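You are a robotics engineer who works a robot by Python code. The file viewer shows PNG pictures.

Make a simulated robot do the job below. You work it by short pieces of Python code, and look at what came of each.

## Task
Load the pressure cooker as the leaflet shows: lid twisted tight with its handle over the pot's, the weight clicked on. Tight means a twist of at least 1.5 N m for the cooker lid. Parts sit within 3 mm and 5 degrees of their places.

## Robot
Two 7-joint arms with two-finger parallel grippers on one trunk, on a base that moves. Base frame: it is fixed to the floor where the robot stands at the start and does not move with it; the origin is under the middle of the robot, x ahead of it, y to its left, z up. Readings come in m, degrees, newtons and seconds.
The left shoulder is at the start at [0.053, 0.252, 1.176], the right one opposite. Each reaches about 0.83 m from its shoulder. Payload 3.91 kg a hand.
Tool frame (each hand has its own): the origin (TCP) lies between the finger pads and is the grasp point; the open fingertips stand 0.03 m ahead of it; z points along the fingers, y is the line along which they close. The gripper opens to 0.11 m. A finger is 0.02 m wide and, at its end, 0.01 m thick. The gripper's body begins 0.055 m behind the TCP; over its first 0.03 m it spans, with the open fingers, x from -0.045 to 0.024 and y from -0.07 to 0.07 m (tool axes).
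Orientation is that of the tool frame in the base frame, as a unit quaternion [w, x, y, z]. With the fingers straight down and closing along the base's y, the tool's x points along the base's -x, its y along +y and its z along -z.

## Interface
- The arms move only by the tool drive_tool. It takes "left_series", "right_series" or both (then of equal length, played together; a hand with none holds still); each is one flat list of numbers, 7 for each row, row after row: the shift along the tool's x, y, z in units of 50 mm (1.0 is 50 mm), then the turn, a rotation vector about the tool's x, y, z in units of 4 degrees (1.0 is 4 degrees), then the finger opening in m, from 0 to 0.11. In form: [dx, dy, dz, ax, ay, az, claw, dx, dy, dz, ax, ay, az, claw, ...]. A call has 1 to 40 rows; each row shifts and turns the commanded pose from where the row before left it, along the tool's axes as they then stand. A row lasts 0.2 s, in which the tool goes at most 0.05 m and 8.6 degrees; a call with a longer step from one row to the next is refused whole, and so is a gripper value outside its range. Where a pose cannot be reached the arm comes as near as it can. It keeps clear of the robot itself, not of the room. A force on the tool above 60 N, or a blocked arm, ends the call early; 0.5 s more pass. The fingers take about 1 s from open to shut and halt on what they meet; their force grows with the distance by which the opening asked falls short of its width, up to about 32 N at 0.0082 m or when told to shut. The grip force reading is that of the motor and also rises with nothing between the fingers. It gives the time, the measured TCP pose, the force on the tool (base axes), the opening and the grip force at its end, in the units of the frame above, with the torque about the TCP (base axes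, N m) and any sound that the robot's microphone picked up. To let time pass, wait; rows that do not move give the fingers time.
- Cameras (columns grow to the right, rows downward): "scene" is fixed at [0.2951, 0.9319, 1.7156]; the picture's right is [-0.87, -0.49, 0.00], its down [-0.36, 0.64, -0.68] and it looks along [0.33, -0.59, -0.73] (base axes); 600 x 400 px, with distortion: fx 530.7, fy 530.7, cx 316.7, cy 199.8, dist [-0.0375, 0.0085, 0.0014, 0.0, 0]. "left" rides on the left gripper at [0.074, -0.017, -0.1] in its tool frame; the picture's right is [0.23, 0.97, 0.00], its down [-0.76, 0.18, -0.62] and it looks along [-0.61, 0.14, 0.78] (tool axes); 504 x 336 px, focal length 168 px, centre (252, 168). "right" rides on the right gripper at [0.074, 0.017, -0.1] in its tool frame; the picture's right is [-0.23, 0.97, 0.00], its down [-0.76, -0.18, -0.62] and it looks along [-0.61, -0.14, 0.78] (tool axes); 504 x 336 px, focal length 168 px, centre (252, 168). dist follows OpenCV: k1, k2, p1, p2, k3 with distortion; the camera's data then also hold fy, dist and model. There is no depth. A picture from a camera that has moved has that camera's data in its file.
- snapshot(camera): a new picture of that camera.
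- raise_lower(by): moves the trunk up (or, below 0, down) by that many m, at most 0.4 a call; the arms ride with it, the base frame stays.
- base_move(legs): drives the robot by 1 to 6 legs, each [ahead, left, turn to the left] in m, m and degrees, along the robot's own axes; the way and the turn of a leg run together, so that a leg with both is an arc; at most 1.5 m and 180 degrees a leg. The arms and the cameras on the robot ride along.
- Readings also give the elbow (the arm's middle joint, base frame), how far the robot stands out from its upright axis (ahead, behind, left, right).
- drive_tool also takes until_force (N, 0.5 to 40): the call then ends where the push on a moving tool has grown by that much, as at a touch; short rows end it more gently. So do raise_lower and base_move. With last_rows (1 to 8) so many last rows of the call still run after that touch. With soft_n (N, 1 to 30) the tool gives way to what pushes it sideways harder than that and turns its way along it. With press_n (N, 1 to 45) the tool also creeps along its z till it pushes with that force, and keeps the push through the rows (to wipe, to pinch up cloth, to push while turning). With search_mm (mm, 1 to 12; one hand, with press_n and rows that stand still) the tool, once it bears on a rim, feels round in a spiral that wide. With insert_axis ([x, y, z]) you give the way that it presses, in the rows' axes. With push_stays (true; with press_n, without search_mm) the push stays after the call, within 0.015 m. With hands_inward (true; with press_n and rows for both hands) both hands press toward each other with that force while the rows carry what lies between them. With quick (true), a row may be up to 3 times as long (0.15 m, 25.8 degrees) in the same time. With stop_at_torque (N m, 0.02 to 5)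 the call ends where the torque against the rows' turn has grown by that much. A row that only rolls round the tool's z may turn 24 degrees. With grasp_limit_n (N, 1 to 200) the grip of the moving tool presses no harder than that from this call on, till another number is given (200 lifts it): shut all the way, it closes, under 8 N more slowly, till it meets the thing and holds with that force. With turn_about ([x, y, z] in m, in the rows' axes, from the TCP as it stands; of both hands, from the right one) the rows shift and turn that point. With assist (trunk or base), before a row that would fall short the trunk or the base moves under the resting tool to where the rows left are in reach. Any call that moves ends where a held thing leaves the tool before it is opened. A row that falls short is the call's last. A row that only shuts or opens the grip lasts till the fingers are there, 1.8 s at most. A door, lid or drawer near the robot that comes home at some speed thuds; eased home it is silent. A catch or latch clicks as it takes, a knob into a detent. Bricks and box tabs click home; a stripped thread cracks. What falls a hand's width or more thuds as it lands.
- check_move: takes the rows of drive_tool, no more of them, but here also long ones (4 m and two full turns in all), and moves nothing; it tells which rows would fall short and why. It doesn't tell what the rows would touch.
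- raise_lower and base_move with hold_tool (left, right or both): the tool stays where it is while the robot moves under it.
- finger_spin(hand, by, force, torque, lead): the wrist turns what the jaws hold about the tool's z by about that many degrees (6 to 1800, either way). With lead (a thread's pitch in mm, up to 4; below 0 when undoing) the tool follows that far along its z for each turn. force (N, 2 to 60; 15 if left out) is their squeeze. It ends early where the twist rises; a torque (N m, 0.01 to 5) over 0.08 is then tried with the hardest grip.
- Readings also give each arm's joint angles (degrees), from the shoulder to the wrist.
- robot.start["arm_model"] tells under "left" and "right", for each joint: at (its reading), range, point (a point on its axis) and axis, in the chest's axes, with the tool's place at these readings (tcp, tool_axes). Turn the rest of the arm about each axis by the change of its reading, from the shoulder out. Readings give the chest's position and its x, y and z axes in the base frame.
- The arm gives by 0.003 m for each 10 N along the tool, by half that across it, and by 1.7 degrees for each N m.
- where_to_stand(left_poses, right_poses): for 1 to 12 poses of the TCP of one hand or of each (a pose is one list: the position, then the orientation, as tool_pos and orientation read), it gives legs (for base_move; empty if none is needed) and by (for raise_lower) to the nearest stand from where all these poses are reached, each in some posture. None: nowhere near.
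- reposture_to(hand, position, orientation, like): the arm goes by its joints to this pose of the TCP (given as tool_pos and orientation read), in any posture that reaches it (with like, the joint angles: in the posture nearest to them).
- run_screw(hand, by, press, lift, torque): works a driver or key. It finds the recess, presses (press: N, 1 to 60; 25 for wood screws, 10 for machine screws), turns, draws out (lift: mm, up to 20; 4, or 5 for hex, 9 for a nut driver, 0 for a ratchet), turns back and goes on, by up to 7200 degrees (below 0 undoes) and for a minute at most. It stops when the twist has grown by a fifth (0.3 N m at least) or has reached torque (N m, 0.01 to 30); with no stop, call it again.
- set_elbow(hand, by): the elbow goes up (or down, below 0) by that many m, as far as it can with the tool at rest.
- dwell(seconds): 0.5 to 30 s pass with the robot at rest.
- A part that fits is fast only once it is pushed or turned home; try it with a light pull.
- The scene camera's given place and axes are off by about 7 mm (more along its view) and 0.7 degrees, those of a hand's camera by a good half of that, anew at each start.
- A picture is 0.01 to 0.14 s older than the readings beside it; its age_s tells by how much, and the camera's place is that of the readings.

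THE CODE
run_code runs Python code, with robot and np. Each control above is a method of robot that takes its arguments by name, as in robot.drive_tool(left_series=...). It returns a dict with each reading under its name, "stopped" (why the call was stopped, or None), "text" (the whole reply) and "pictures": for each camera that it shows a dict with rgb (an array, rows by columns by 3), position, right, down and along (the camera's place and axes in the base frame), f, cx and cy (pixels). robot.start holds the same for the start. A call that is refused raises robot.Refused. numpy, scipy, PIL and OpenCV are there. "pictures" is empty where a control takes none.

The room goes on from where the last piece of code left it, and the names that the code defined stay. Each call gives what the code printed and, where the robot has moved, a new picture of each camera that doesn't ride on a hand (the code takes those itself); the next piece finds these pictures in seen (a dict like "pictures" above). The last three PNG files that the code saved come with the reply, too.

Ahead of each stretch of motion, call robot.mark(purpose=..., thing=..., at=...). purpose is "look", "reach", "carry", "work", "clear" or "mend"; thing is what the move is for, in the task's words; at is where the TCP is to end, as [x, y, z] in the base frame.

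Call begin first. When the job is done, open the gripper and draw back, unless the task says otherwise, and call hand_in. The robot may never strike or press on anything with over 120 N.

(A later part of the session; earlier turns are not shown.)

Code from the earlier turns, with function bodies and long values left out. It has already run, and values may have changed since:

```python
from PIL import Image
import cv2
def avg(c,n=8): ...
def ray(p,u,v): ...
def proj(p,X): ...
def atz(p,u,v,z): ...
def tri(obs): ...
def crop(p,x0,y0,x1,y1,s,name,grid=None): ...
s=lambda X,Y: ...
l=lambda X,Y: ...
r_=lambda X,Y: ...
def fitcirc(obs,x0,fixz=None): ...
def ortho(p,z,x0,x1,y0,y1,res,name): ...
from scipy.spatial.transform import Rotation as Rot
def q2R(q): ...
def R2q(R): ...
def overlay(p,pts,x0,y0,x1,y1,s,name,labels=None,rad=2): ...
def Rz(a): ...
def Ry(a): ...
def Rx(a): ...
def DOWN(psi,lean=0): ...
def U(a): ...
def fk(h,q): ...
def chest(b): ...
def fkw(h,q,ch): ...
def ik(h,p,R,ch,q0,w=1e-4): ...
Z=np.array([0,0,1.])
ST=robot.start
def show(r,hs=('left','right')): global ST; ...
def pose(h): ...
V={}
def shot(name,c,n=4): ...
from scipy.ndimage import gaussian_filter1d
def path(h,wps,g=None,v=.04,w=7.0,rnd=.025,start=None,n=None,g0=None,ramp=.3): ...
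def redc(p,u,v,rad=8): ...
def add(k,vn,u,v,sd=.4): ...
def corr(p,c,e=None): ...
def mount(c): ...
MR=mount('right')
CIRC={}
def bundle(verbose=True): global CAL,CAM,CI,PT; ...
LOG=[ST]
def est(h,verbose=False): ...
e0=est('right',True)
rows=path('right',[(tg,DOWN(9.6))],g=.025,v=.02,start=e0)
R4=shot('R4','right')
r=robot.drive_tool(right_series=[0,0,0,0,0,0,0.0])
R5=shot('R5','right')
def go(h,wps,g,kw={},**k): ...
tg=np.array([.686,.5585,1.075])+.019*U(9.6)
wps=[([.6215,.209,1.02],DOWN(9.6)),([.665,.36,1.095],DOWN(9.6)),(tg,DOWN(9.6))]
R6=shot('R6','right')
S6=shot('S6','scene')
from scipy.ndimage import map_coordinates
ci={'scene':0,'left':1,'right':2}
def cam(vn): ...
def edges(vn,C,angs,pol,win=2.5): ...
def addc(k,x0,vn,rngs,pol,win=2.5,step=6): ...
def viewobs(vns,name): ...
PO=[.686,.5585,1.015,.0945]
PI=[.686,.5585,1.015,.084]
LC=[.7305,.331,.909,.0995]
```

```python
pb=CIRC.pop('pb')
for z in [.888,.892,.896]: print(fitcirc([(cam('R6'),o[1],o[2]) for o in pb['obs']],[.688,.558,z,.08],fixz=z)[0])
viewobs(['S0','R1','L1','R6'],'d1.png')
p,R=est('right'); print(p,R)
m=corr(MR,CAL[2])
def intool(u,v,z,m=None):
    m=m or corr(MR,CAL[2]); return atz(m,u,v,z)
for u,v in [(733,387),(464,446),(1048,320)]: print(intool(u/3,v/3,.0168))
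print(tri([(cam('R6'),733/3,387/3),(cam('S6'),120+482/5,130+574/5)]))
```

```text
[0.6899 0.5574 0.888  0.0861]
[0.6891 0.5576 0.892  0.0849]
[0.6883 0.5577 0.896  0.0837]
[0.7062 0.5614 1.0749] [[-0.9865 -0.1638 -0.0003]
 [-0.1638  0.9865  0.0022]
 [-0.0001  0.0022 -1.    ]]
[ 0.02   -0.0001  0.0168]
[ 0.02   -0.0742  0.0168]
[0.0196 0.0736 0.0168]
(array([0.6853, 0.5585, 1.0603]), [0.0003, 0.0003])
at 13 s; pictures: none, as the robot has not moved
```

View /workdir/runs/start0/d1.png

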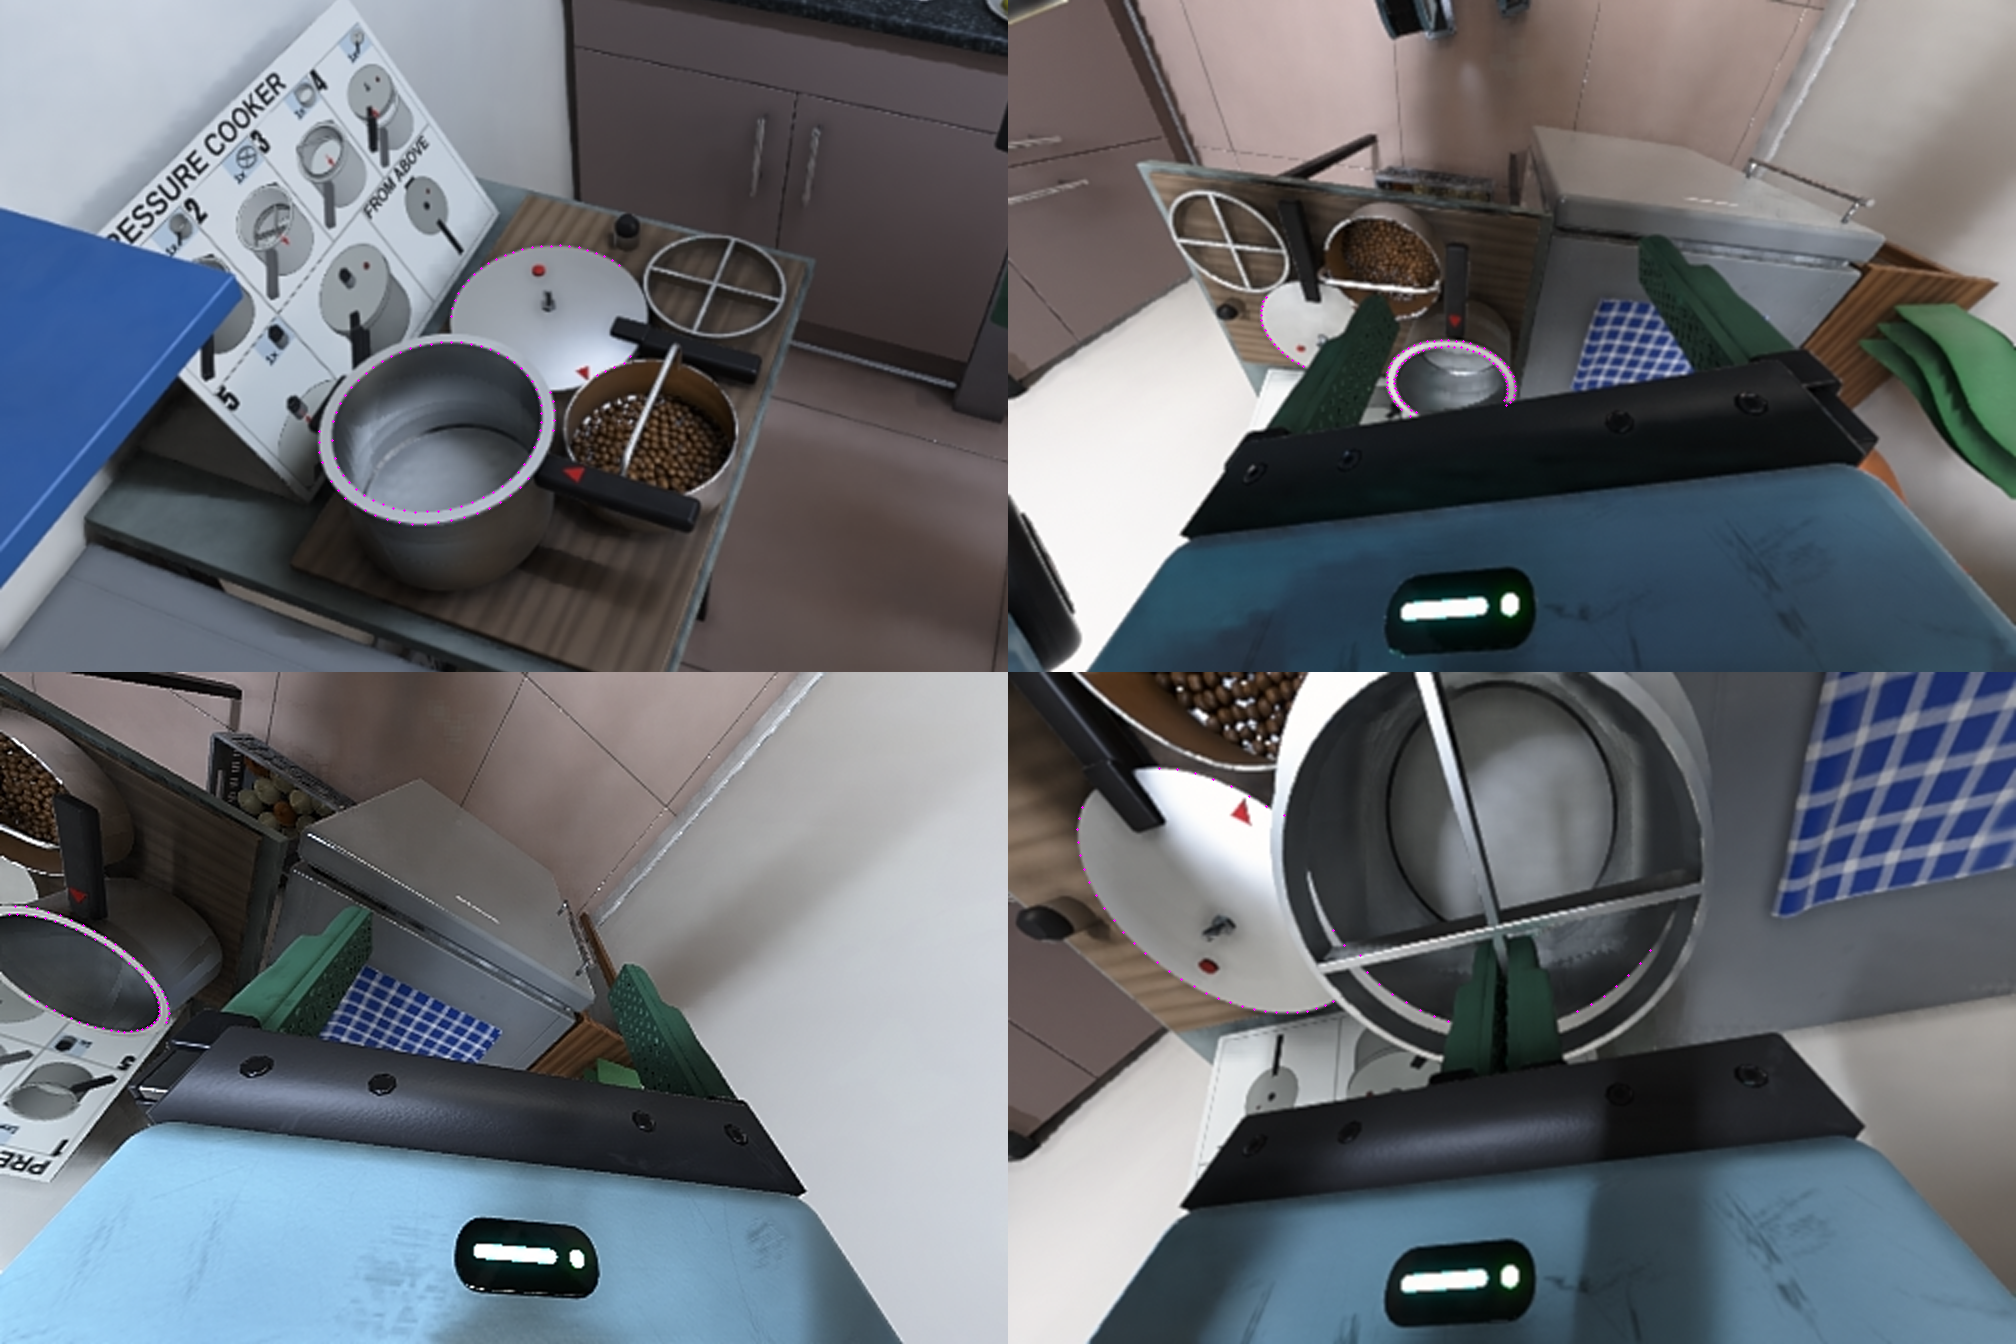

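```python
PC=np.array([.6885,.5576,0])
t0=PC+.020*U(9.6)
go('right',[(t0+1.04*Z,DOWN(9.6)),(t0+.938*Z,DOWN(9.6))],0,g0=0,v=.02)
R7=shot('R7','right'); S7=shot('S7','scene')
crop(R7,0,0,504,336,3,'c1.png');crop(S7,120,130,400,370,5,'c2.png')
```

```text
t 15.6 stopped: None
right [0.7079 0.5607 0.9372] yaw 9.4 z [-0.0003  0.004  -1.    ] F [0.4, 0.7, -0.5] T [0.01, -0.03, 0.0] w 0.0031 g 32.5 q [107.1, 19.4, -89.2, 70.2, -94.6, 87.1, -108.5] el [0.6305, 0.2612, 1.1439]
{"right joints allow a turn about the tool's z of": [280.0, -60.0]} chest axes: [[0.798, 0.462, -0.387], [-0.501, 0.8654, 0.0], [0.3349, 0.1939, 0.9221]]
aim [0.7082 0.5609 0.938 ] est [0.708  0.5604 0.9367]
at 16 s; pictures: scene, c1.png, c2.png
```

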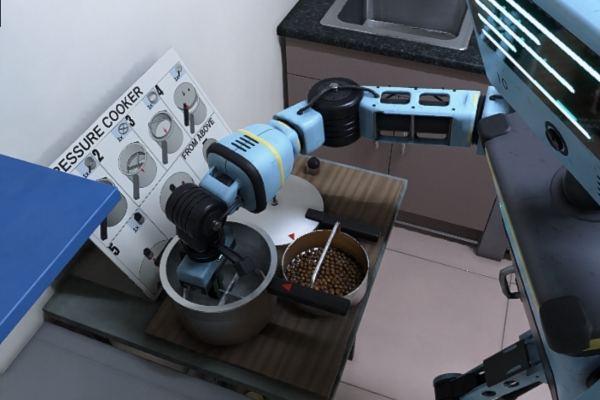

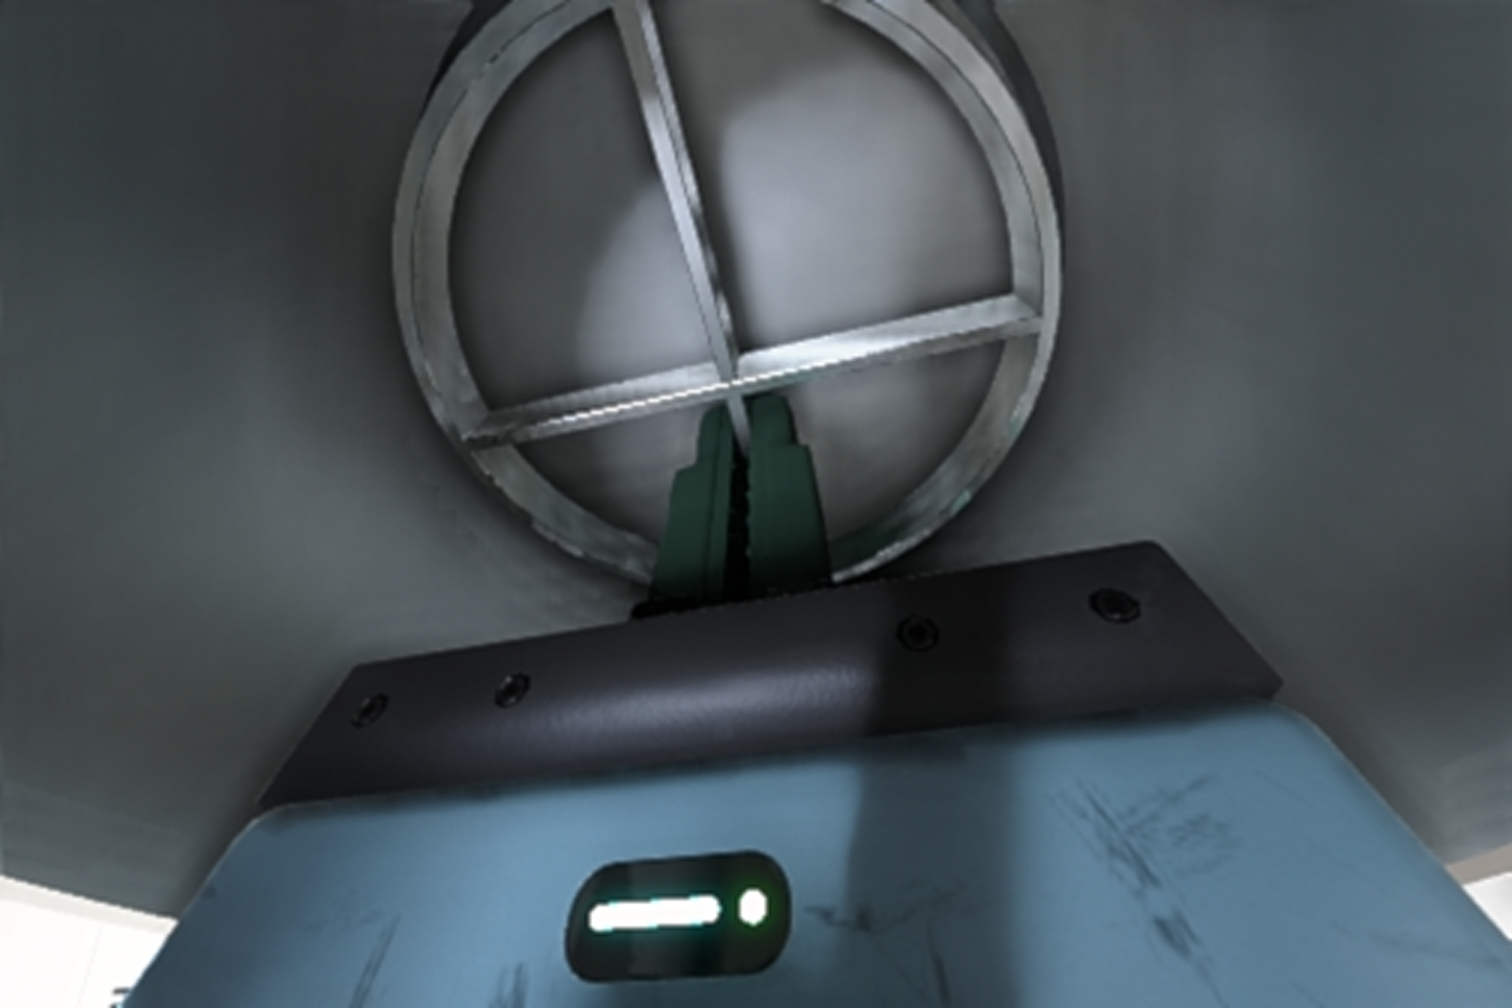

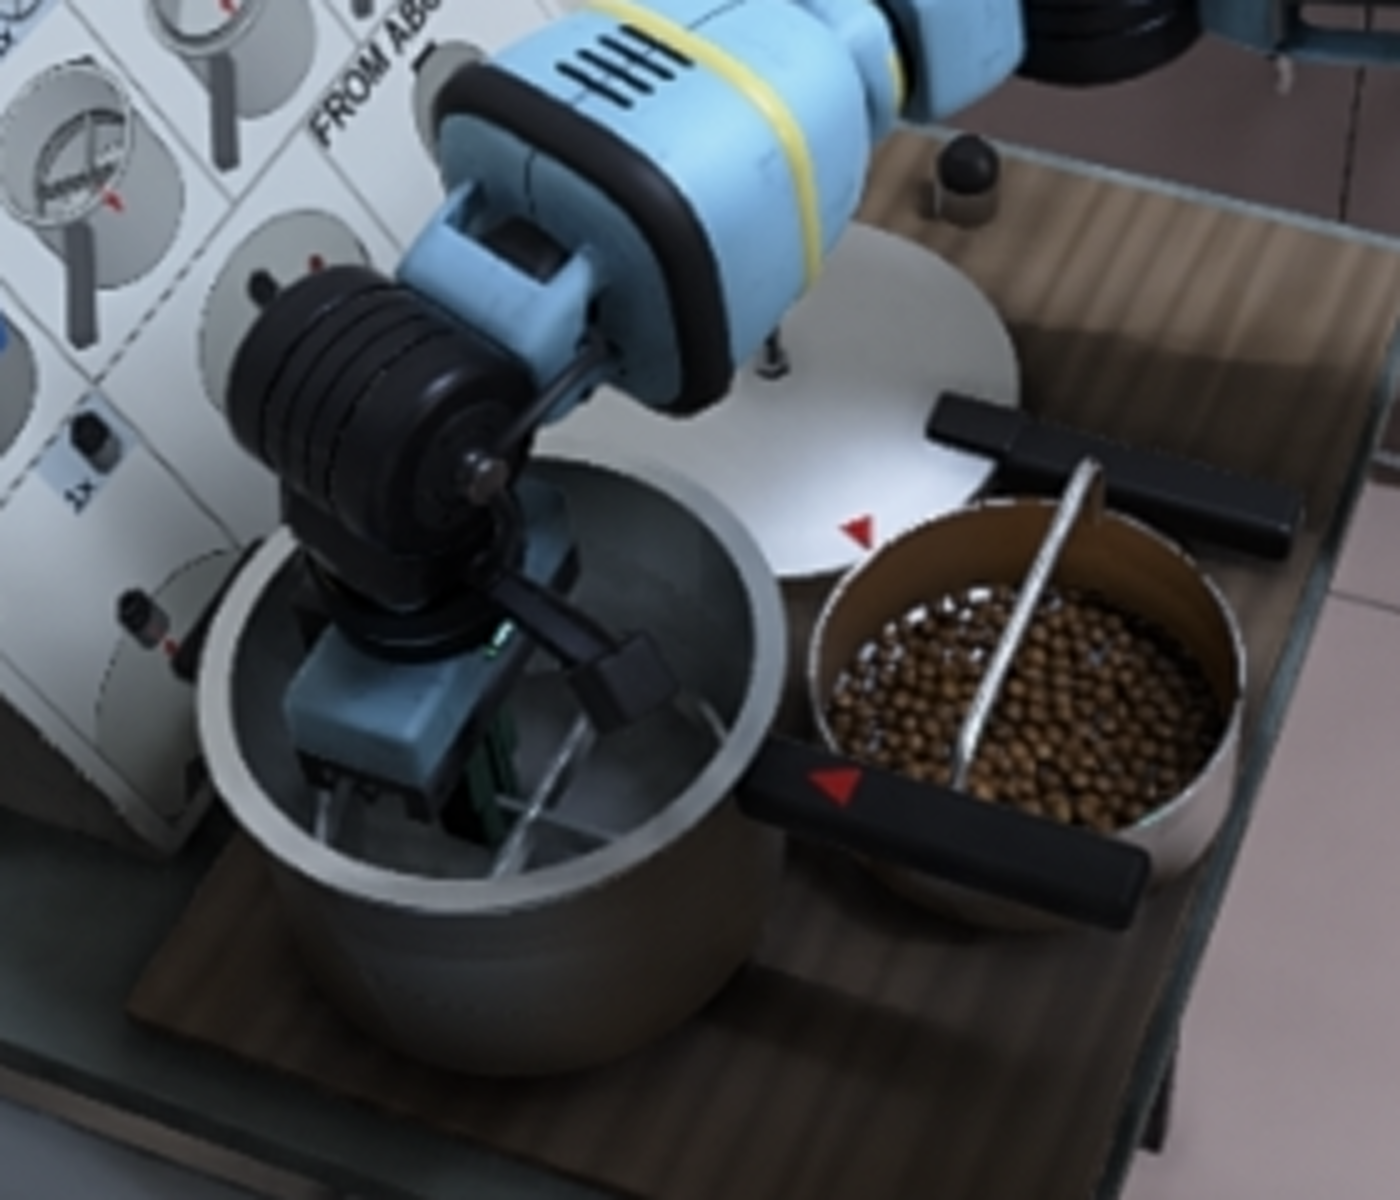

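```python
r=robot.drive_tool(right_series=[0,0,.04,0,0,0,0]*8,until_force=3); show(r,['right']); print(est('right')[0])
R8=shot('R8','right'); crop(R8,0,0,504,336,3,'c1.png')
```

```text
t 17.5 stopped: stopped in row 7 (right hand): the force on the tool changed by as much as was asked; the commanded pose now lies on the row's line, as far along as the tool got
right [0.7083 0.5591 0.9273] yaw 9.4 z [-0.0003  0.004  -1.    ] F [-0.1, 0.2, -0.2] T [-0.03, -0.02, 0.0] w 0.0031 g 32.3 q [106.3, 19.4, -89.5, 70.0, -95.1, 86.2, -108.6] el [0.6314, 0.2626, 1.1399]
{"right joints allow a turn about the tool's z of": [280.0, -60.0], 'stopped in row 7 (right hand)': "the force on the tool changed by as much as was asked; the commanded pose now lies on the row's line, as far along as the tool got"} stopped in row 7 (right hand): the force on the tool changed by as much as was asked; the commanded pose now lies on the row's line, as far along as the tool got
[0.7083 0.5599 0.9272]
at 18 s; pictures: scene, c1.png
```

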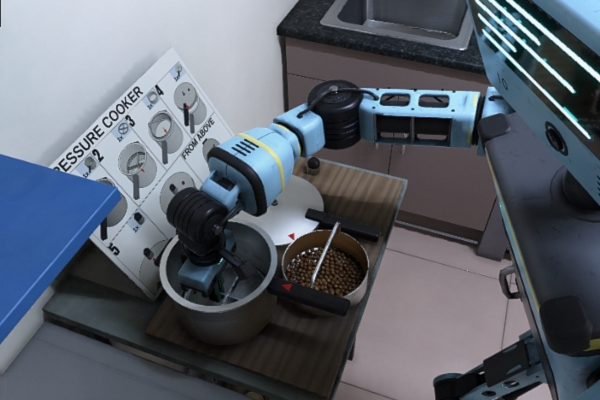

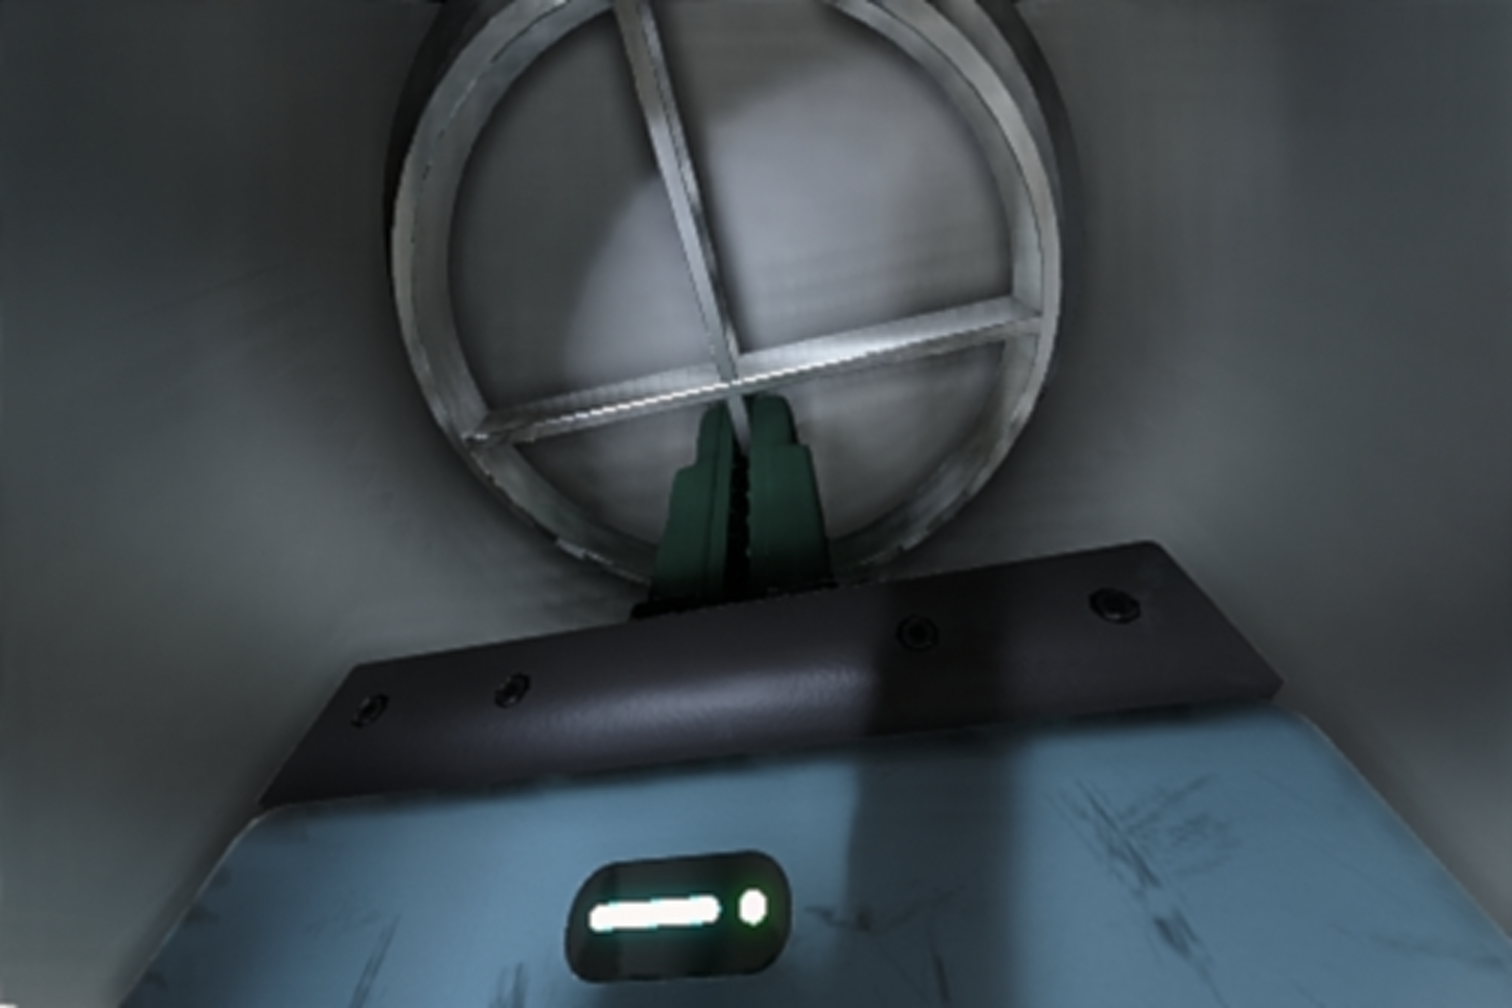

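```python
def circ(C,n=90): return np.array([np.array(C[:3])+C[3]*U(a) for a in np.linspace(0,360,n,endpoint=False)])
m=corr(MR,CAL[2]); m['rgb']=np.clip((R8['rgb']/255.)**.6*330,0,255).astype(np.uint8)
overlay(m,np.r_[circ([.02,0,.0168,.076]),circ([.02,0,.0358,.0857])],100,0,400,220,5,'e1.png',rad=2)
PN=[.559,.4315,.949,.077]
addc('pan',PN,'S0',[(-70,70),(130,260)],2); addc('pan',PN,'R2',[(-60,85),(115,265)],2,4); addc('pan',PN,'R1',[(115,270)],2)
bundle(False); print(CI)
im=np.hstack([ortho(cam(v),.986,.47,.65,.33,.53,.0004,None) for v in ['S0','R1','R2']]); Image.fromarray(im).save('e2.png')
```

```text
{'po': array([0.6886, 0.5574, 1.0147, 0.0965]), 'pi': array([0.6882, 0.5579, 1.0151, 0.0856]), 'lid': array([0.7328, 0.3312, 0.9062, 0.1019]), 'pan': array([0.5579, 0.4298, 0.9456, 0.0773])}
at 18 s; pictures: e1.png, e2.png
```

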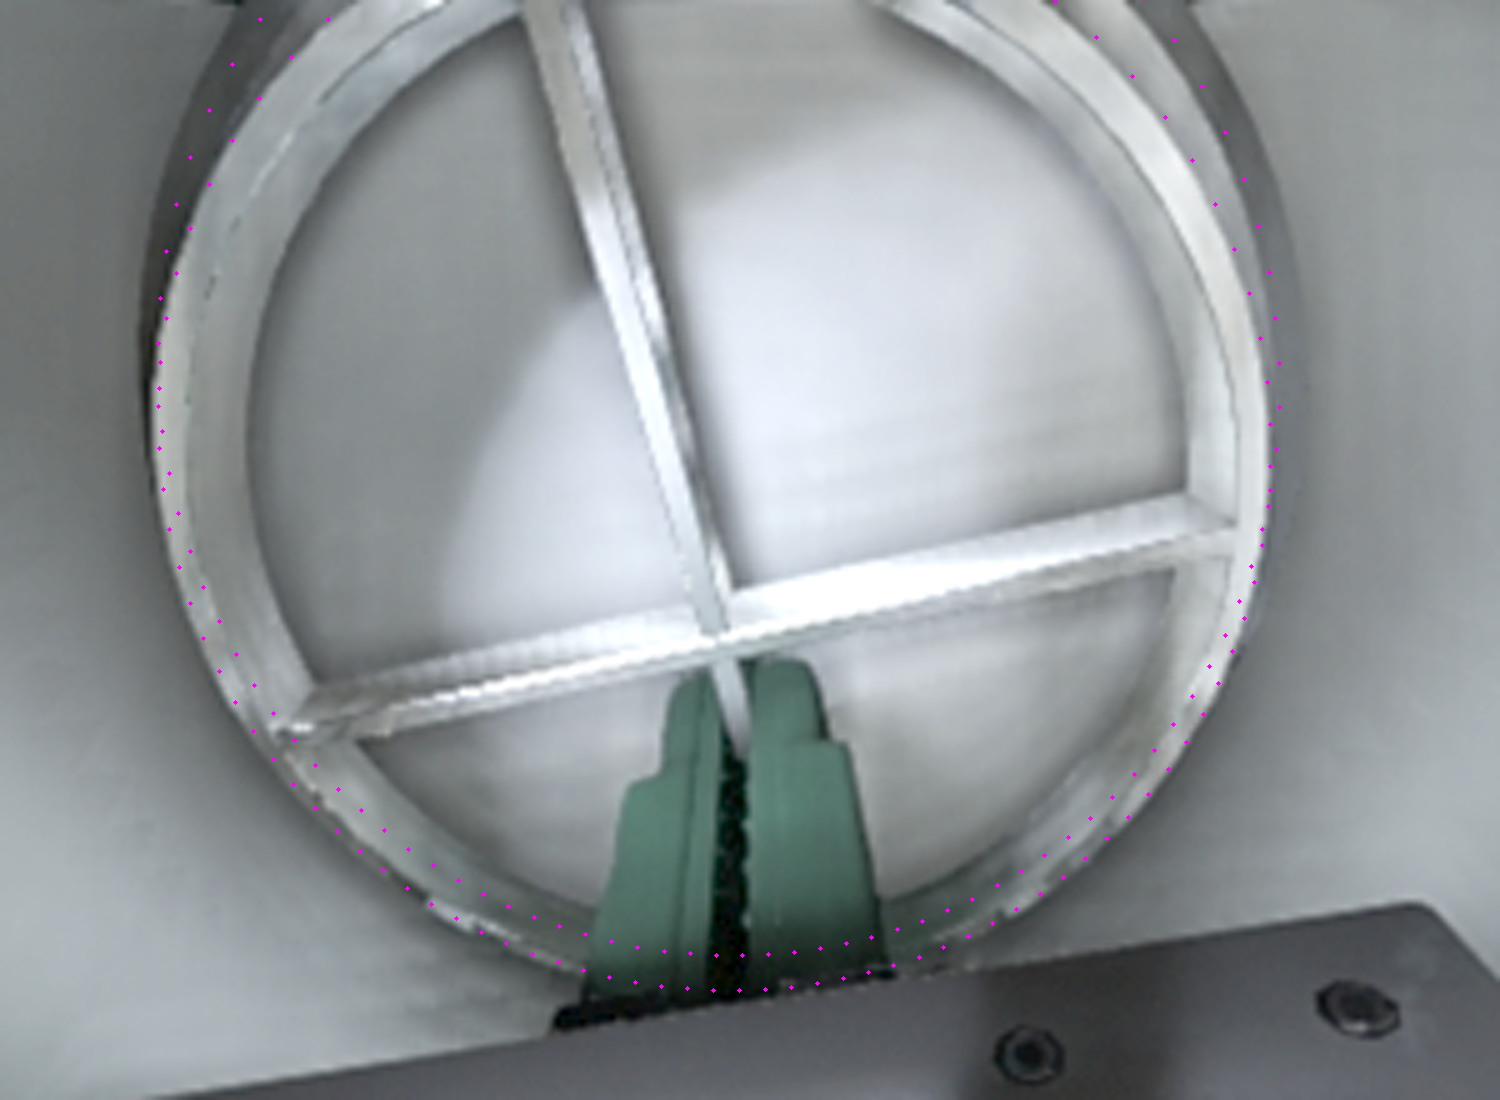

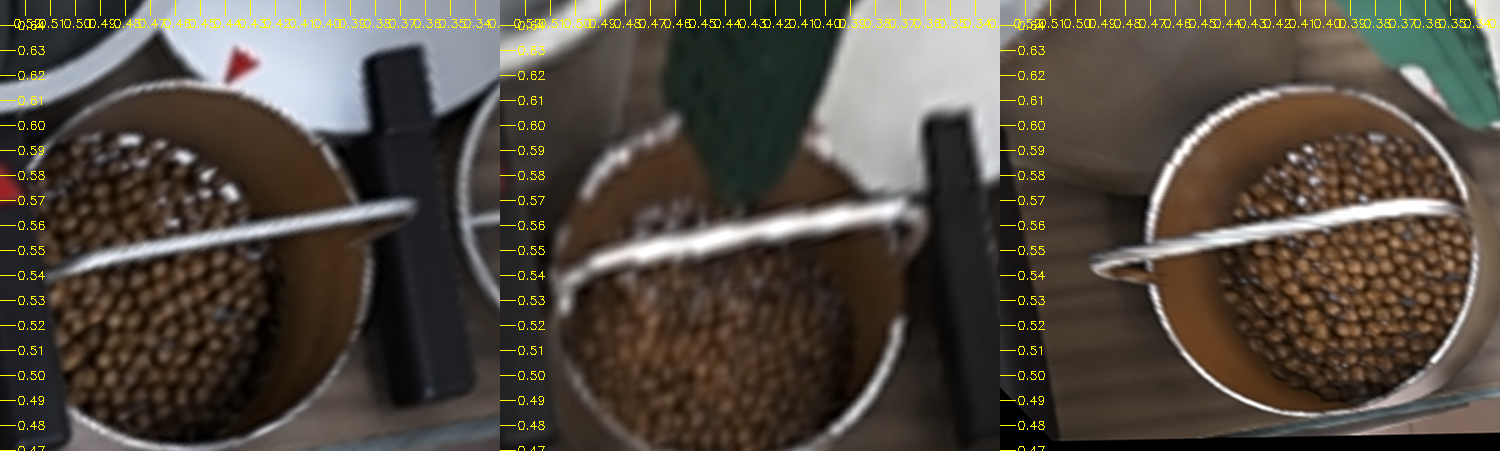

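```python
print(fitcirc([(m,100+x/5,y/5) for x,y in [(205,5),(150,230),(140,330),(1190,10),(1255,130),(1300,300),(1310,400)]],[.02,0,.0358,.089],fixz=.0358))
robot.mark(purpose='clear',thing='trivet',at=[float(t0[0]),float(t0[1]),1.065])
r=robot.drive_tool(right_series=[0,0,0,0,0,0,.022]); show(r,['right'])
go('right',[(t0+1.0*Z,DOWN(9.6)),(t0+1.065*Z-.008*U(30),DOWN(9.6))],.03,v=.035)
R9=shot('R9','right'); S9=shot('S9','scene')
PAN=np.array([.5579,.4298,0])
wps=[(np.array([.62,.485,1.085]),DOWN(-45)),(PAN+1.05*Z,DOWN(-80.4))]
print(robot.check_move(right_series=path('right',wps,g=.04))['text'])
print('trivet',tri([(cam('R9'),*proj(cam('R9'),PC+.9105*Z)[0]),(cam('S9'),*proj(cam('S9'),PC+.9105*Z)[0])]))
overlay(cam('R9'),np.r_[circ(CI['pi']),circ(CI['po']),circ([*PC[:2],.9105,.074]),[PC+.9105*Z]],60,0,440,230,4,'e1.png')
overlay(cam('S9'),np.r_[circ(CI['pi']),circ(CI['po']),circ([*PC[:2],.9105,.074]),[PC+.9105*Z]],140,190,300,340,7,'e2.png')
```

```text
(array([0.0202, 0.0003, 0.0358, 0.0886]), array([ 1.6, -0.7, -0.5, -0.7, -0.5, -0.1,  0.9]))
t 18.1 stopped: None
right [0.7083 0.5589 0.9275] yaw 9.5 z [ 0.0045 -0.0056 -1.    ] F [-0.9, 0.0, 0.4] T [0.04, 0.0, -0.01] w 0.0219 g 0.0 q [106.4, 19.1, -89.7, 69.9, -95.3, 86.5, -108.5] el [0.6316, 0.2614, 1.1409]
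{'left_mean force': [-0.37, -0.49, 0.08], 'right_mean force': [-0.31, 0.21, 0.07], "right joints allow a turn about the tool's z of": [280.0, -60.0]} chest axes: [[0.7981, 0.462, -0.3869], [-0.501, 0.8655, 0.0], [0.3349, 0.1938, 0.9221]]
t 19.7 stopped: None
right [0.7012 0.5559 1.0649] yaw 9.4 z [-0.0002  0.002  -1.    ] F [-0.5, -0.2, -0.8] T [-0.01, -0.02, 0.0] w 0.0281 g 0.1 q [117.6, 20.0, -83.9, 72.0, -88.0, 98.7, -107.0] el [0.6324, 0.2575, 1.2054]
{"right joints allow a turn about the tool's z of": [280.0, -60.0]} chest axes: [[0.7981, 0.462, -0.3868], [-0.501, 0.8654, 0.0], [0.3347, 0.1938, 0.9222]]
aim [0.7013 0.5569 1.065 ] est [0.701  0.5555 1.0643]
every row is in reach
trivet (array([0.6885, 0.5576, 0.9105]), [0.0, 0.0])
at 20 s; pictures: scene, e1.png, e2.png
```

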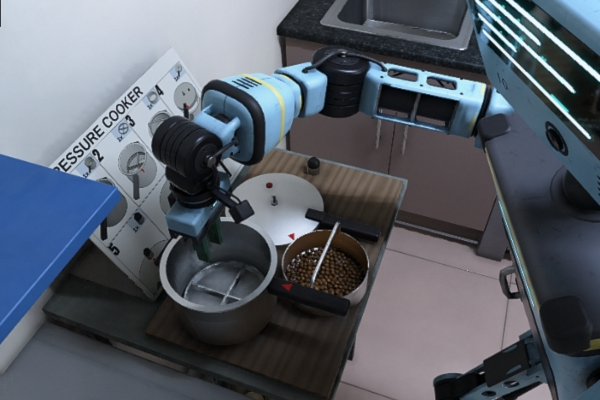

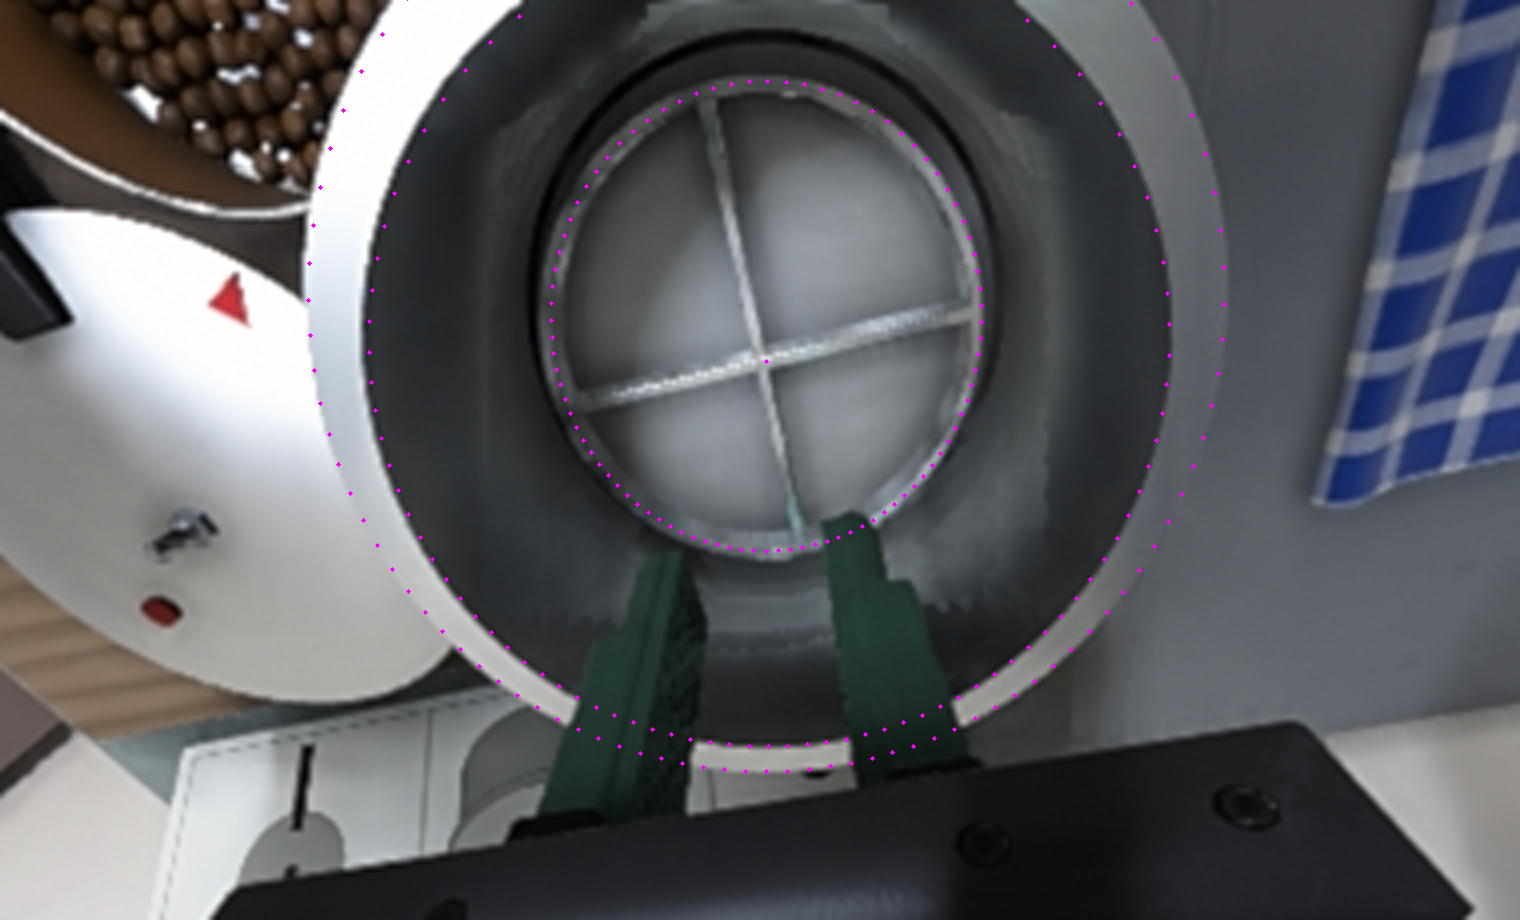

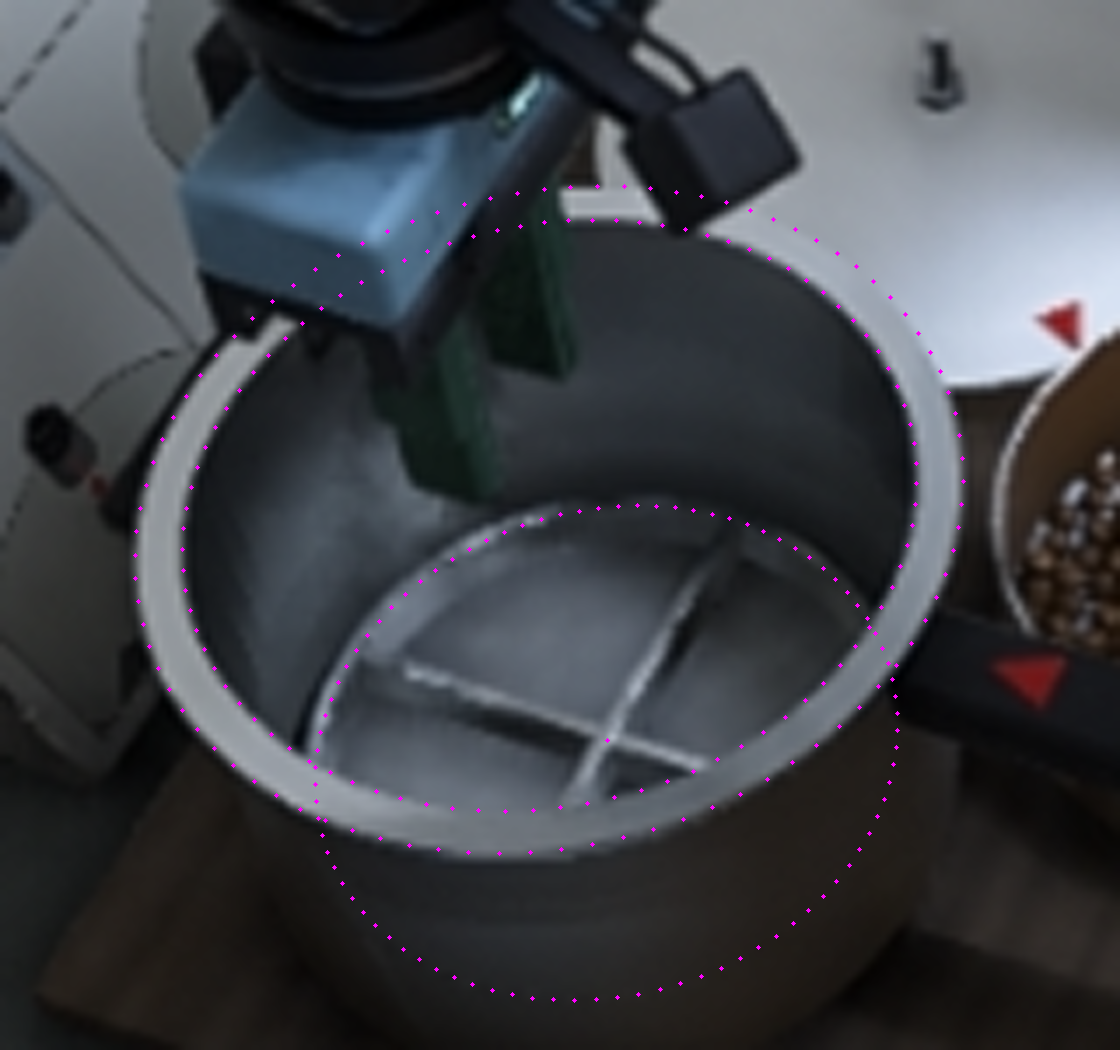

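```python
robot.mark(purpose='reach',thing='inner pan',at=[.558,.43,.998])
go('right',[(np.array([.60,.467,1.08]),DOWN(-55)),(PAN+1.045*Z,DOWN(-80.4))],.04)
R10=shot('R10','right'); S10=shot('S10','scene')
addc('po',CI['po'],'R9',[(30,145),(-120,-10),(4,18)],-1,3,4); addc('pi',CI['pi'],'R9',[(30,150),(-130,-12),(4,18)],1,3,4)
addc('lid',CI['lid'],'R9',[(-30,35),(125,175)],-1,3)
for k,vn,u,v in [('lidmark','R9',60+232/4,302/4),('valve','R9',60+161/4,611/4)]: add(k,vn,*redc(V[vn],u,v,12),.35)
add('trivin','R9',60+762/4,359/4); add('trivin','S9',140+611/7,190+737/7)
overlay(cam('R10'),np.r_[circ(CI['pi']),circ(CI['po']),circ(CI['pan']),circ(CI['lid']),[PAN+.986*Z+k*U(99.6) for k in np.arange(-.05,.051,.01)],[PT['potmark'],PT['lidmark'],PT['valve']]],0,0,504,336,3,'e1.png')
```

```text
t 23.0 stopped: None
right [0.5597 0.4293 1.0448] yaw -80.3 z [-0.0028 -0.0002 -1.    ] F [0.5, 0.1, 0.0] T [0.01, 0.04, -0.01] w 0.0404 g 0.0 q [117.7, 41.5, -84.5, 121.8, -82.0, 95.3, 11.0] el [0.6418, 0.1326, 1.2009]
{"right joints allow a turn about the tool's z of": [160.0, -180.0]} chest axes: [[0.7985, 0.4623, -0.3856], [-0.501, 0.8654, 0.0], [0.3337, 0.1932, 0.9227]]
aim [0.5579 0.4298 1.045 ] est [0.5603 0.4292 1.0456]
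at 23 s; pictures: scene, e1.png
```

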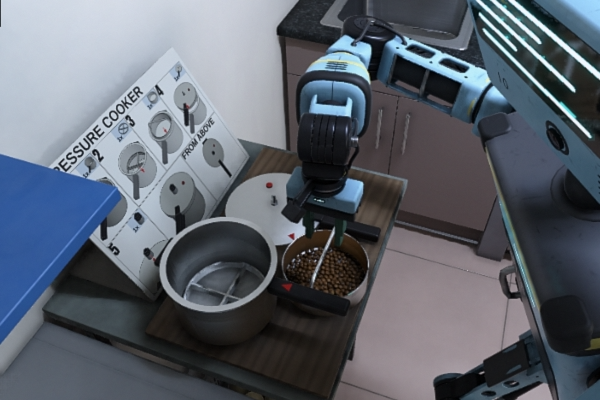

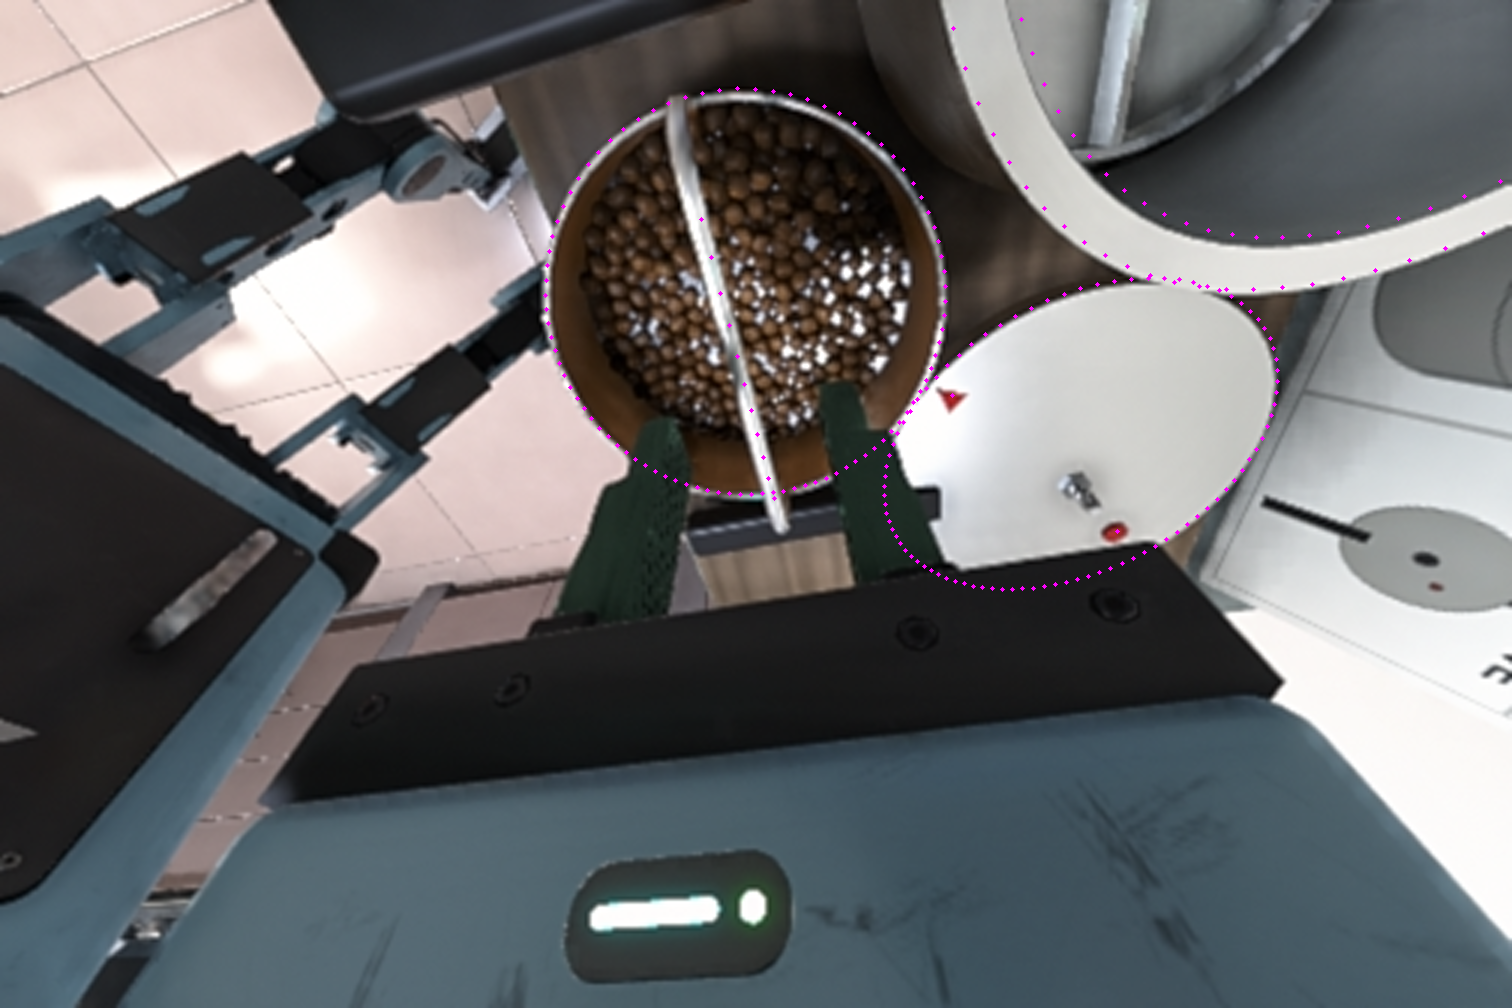

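```python
addc('pan',CI['pan'],'R10',[(-35,90),(110,235),(260,272),(288,298)],2,3); addc('po',CI['po'],'R10',[(225,305)],-1,3,4); addc('pi',CI['pi'],'R10',[(250,305)],1,4,4); addc('lid',CI['lid'],'R10',[(-25,50),(90,135)],-1,3)
for k,vn,u,v in [('lidmark','R10',950/3,400/3),('valve','R10',1113/3,531/3)]: add(k,vn,*redc(V[vn],u,v,8),.35)
bundle()
PAN=np.array([*CI['pan'][:2],0])
go('right',[(PAN+.998*Z,DOWN(-80.4))],.025,v=.02)
R11=shot('R11','right')
r=robot.drive_tool(right_series=[0,0,0,0,0,0,0.0]); show(r,['right']); PANG=est('right'); print(PANG)
R12=shot('R12','right'); S12=shot('S12','scene')
overlay(cam('R12'),np.r_[circ(CI['pi']),circ(CI['po']),circ(CI['pan']),circ(CI['lid']),[PAN+.986*Z+k*U(99.6) for k in np.arange(-.05,.051,.01)]],0,0,504,336,3,'e1.png')
```

```text
grip [ 0.3  0.2  0.7  1.3  0.9  0.8  1.5  0.2  0.  -1.8  0.6 -1.1 -0.3  1.5 -0.6  1.6 -2.  -0.6  0.2  0.3  0.6 -0.8]
trivc [0.6032 0.2065 0.9054] [ 0.1 -0.4 -0.3 -0.6  0.3  0.3  0.4 -0.7  0.5 -0.2 -1.2  0.3  0.7  0. ]
triv-x [0.5297 0.1948 0.9063] [-0.3  0.5  0.7  0.3 -0.4 -1.  -0.3  0.3]
triv+x [0.6769 0.2192 0.9051] [ 0.2 -0.9  1.1 -0.4 -0.1  0.1  1.1  0.2 -0.  -0.1 -0.1 -0.6 -0.2  0.4]
triv-y [0.6161 0.1331 0.9054] [-0.6 -0.1 -0.4 -0.4  2.4 -0.6  0.3 -0.8  0.8 -0.4 -1.3  1. ]
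triv+y [0.5906 0.2801 0.9058] [-2.  -0.   1.1  0.1 -2.5  0.4 -0.7  0.4  0.3  0.2 -0.1 -0.9]
boardc [0.5341 0.1109 0.8874] [ 0.4 -0.3  0.3  0.7 -0.3 -0.3 -0.1 -0.3 -0.4 -0.4  0.6  0.3]
boardc2 [0.4442 0.6202 0.8877] [ 0.2  0.9  0.4  1.3 -0.2 -0.5 -1.6  1.4 -0.7 -0.8]
potmark [0.5681 0.5367 1.0015] [-0.   0.   0.3 -0.7 -0.2 -0.1 -0.1 -0.4 -0.1  0.   0.2  0.5]
lidmark [0.6581 0.3818 0.9107] [ 0.3 -0.1 -3.7  1.6  0.1  0.4  0.6 -0.6  0.2  0.1 -0.8 -0.1]
valve [0.7693 0.2917 0.9196] [-0.  -0.6 -0.5  0.7 -0.3  1.1  0.2 -1.6  0.8 -1.6  0.5  0.7]
trivin [0.6869 0.5562 0.912 ] [0.1 0.1 0.2 0. ]
po [0.6875 0.5574 1.0156 0.0962]  R10:-0.1/0.2 R9:0.0/0.2 R1:0.4/1.2 L1:-0.3/0.4 S0:-0.0/0.2
pi [0.6871 0.5575 1.016  0.0855]  R0:0.2/2.0 R10:0.2/0.1 R9:-0.0/0.6 R1:-0.6/0.4 L1:-0.0/0.5 R6:-0.2/1.1 S0:0.0/0.3
lid [0.7319 0.331  0.9071 0.1018]  R3:-0.0/0.1 R10:-0.0/0.4 R9:0.2/0.9 R1:-0.0/0.4 R6:-0.1/0.5 S0:-0.5/1.3 R2:0.6/1.5
pan [0.5571 0.4294 0.9464 0.0772]  R10:-0.0/0.4 R1:-0.1/0.7 S0:0.3/1.2 R2:-0.0/0.4
[[ 0.0062  0.0005 -0.004   0.005  -0.0052 -0.0033]
 [ 0.001   0.0004 -0.0009 -0.0005 -0.0029  0.0022]
 [ 0.0004 -0.0001  0.0018  0.0023  0.0044  0.0015]] [ 0.0088  0.0301  0.0005  0.0231  0.0538 -0.0553 -0.0739]
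sd [[0.0019 0.0019 0.0018 0.0018 0.0019 0.002 ]
 [0.0019 0.0019 0.0016 0.0033 0.0032 0.0024]
 [0.0002 0.0005 0.0008 0.0015 0.0012 0.0011]]
t 24.4 stopped: None
right [0.5557 0.429  0.9984] yaw -80.3 z [-0.0015  0.0013 -1.    ] F [-0.1, -0.3, -0.9] T [-0.02, 0.01, 0.01] w 0.0254 g 0.0 q [113.9, 41.6, -88.7, 123.6, -88.2, 91.1, 12.2] el [0.6451, 0.134, 1.1817]
{"right joints allow a turn about the tool's z of": [160.0, -180.0]} chest axes: [[0.798, 0.462, -0.3869], [-0.501, 0.8654, 0.0], [0.3349, 0.1938, 0.9221]]
aim [0.5571 0.4294 0.998 ] est [0.5559 0.4295 0.9986]
t 25.2 stopped: None
right [0.5556 0.429  0.9984] yaw -80.3 z [-0.0015  0.0013 -1.    ] F [0.5, -0.6, 0.9] T [-0.02, 0.02, 0.0] w 0.0051 g 31.9 q [113.9, 41.7, -88.7, 123.6, -88.2, 91.1, 12.2] el [0.6451, 0.134, 1.1817]
{'left_mean force': [-0.11, -0.14, 0.03], 'right_mean force': [0.09, 0.0, 0.15], "right joints allow a turn about the tool's z of": [160.0, -180.0]} chest axes: [[0.798, 0.462, -0.3869], [-0.501, 0.8654, 0.0], [0.3349, 0.1939, 0.9221]]
(array([0.556 , 0.4294, 0.9986]), array([[-0.1697,  0.9855, -0.0009],
       [ 0.9855,  0.1697,  0.0021],
       [ 0.0022, -0.0005, -1.    ]]))
at 25 s; pictures: scene, e1.png
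```

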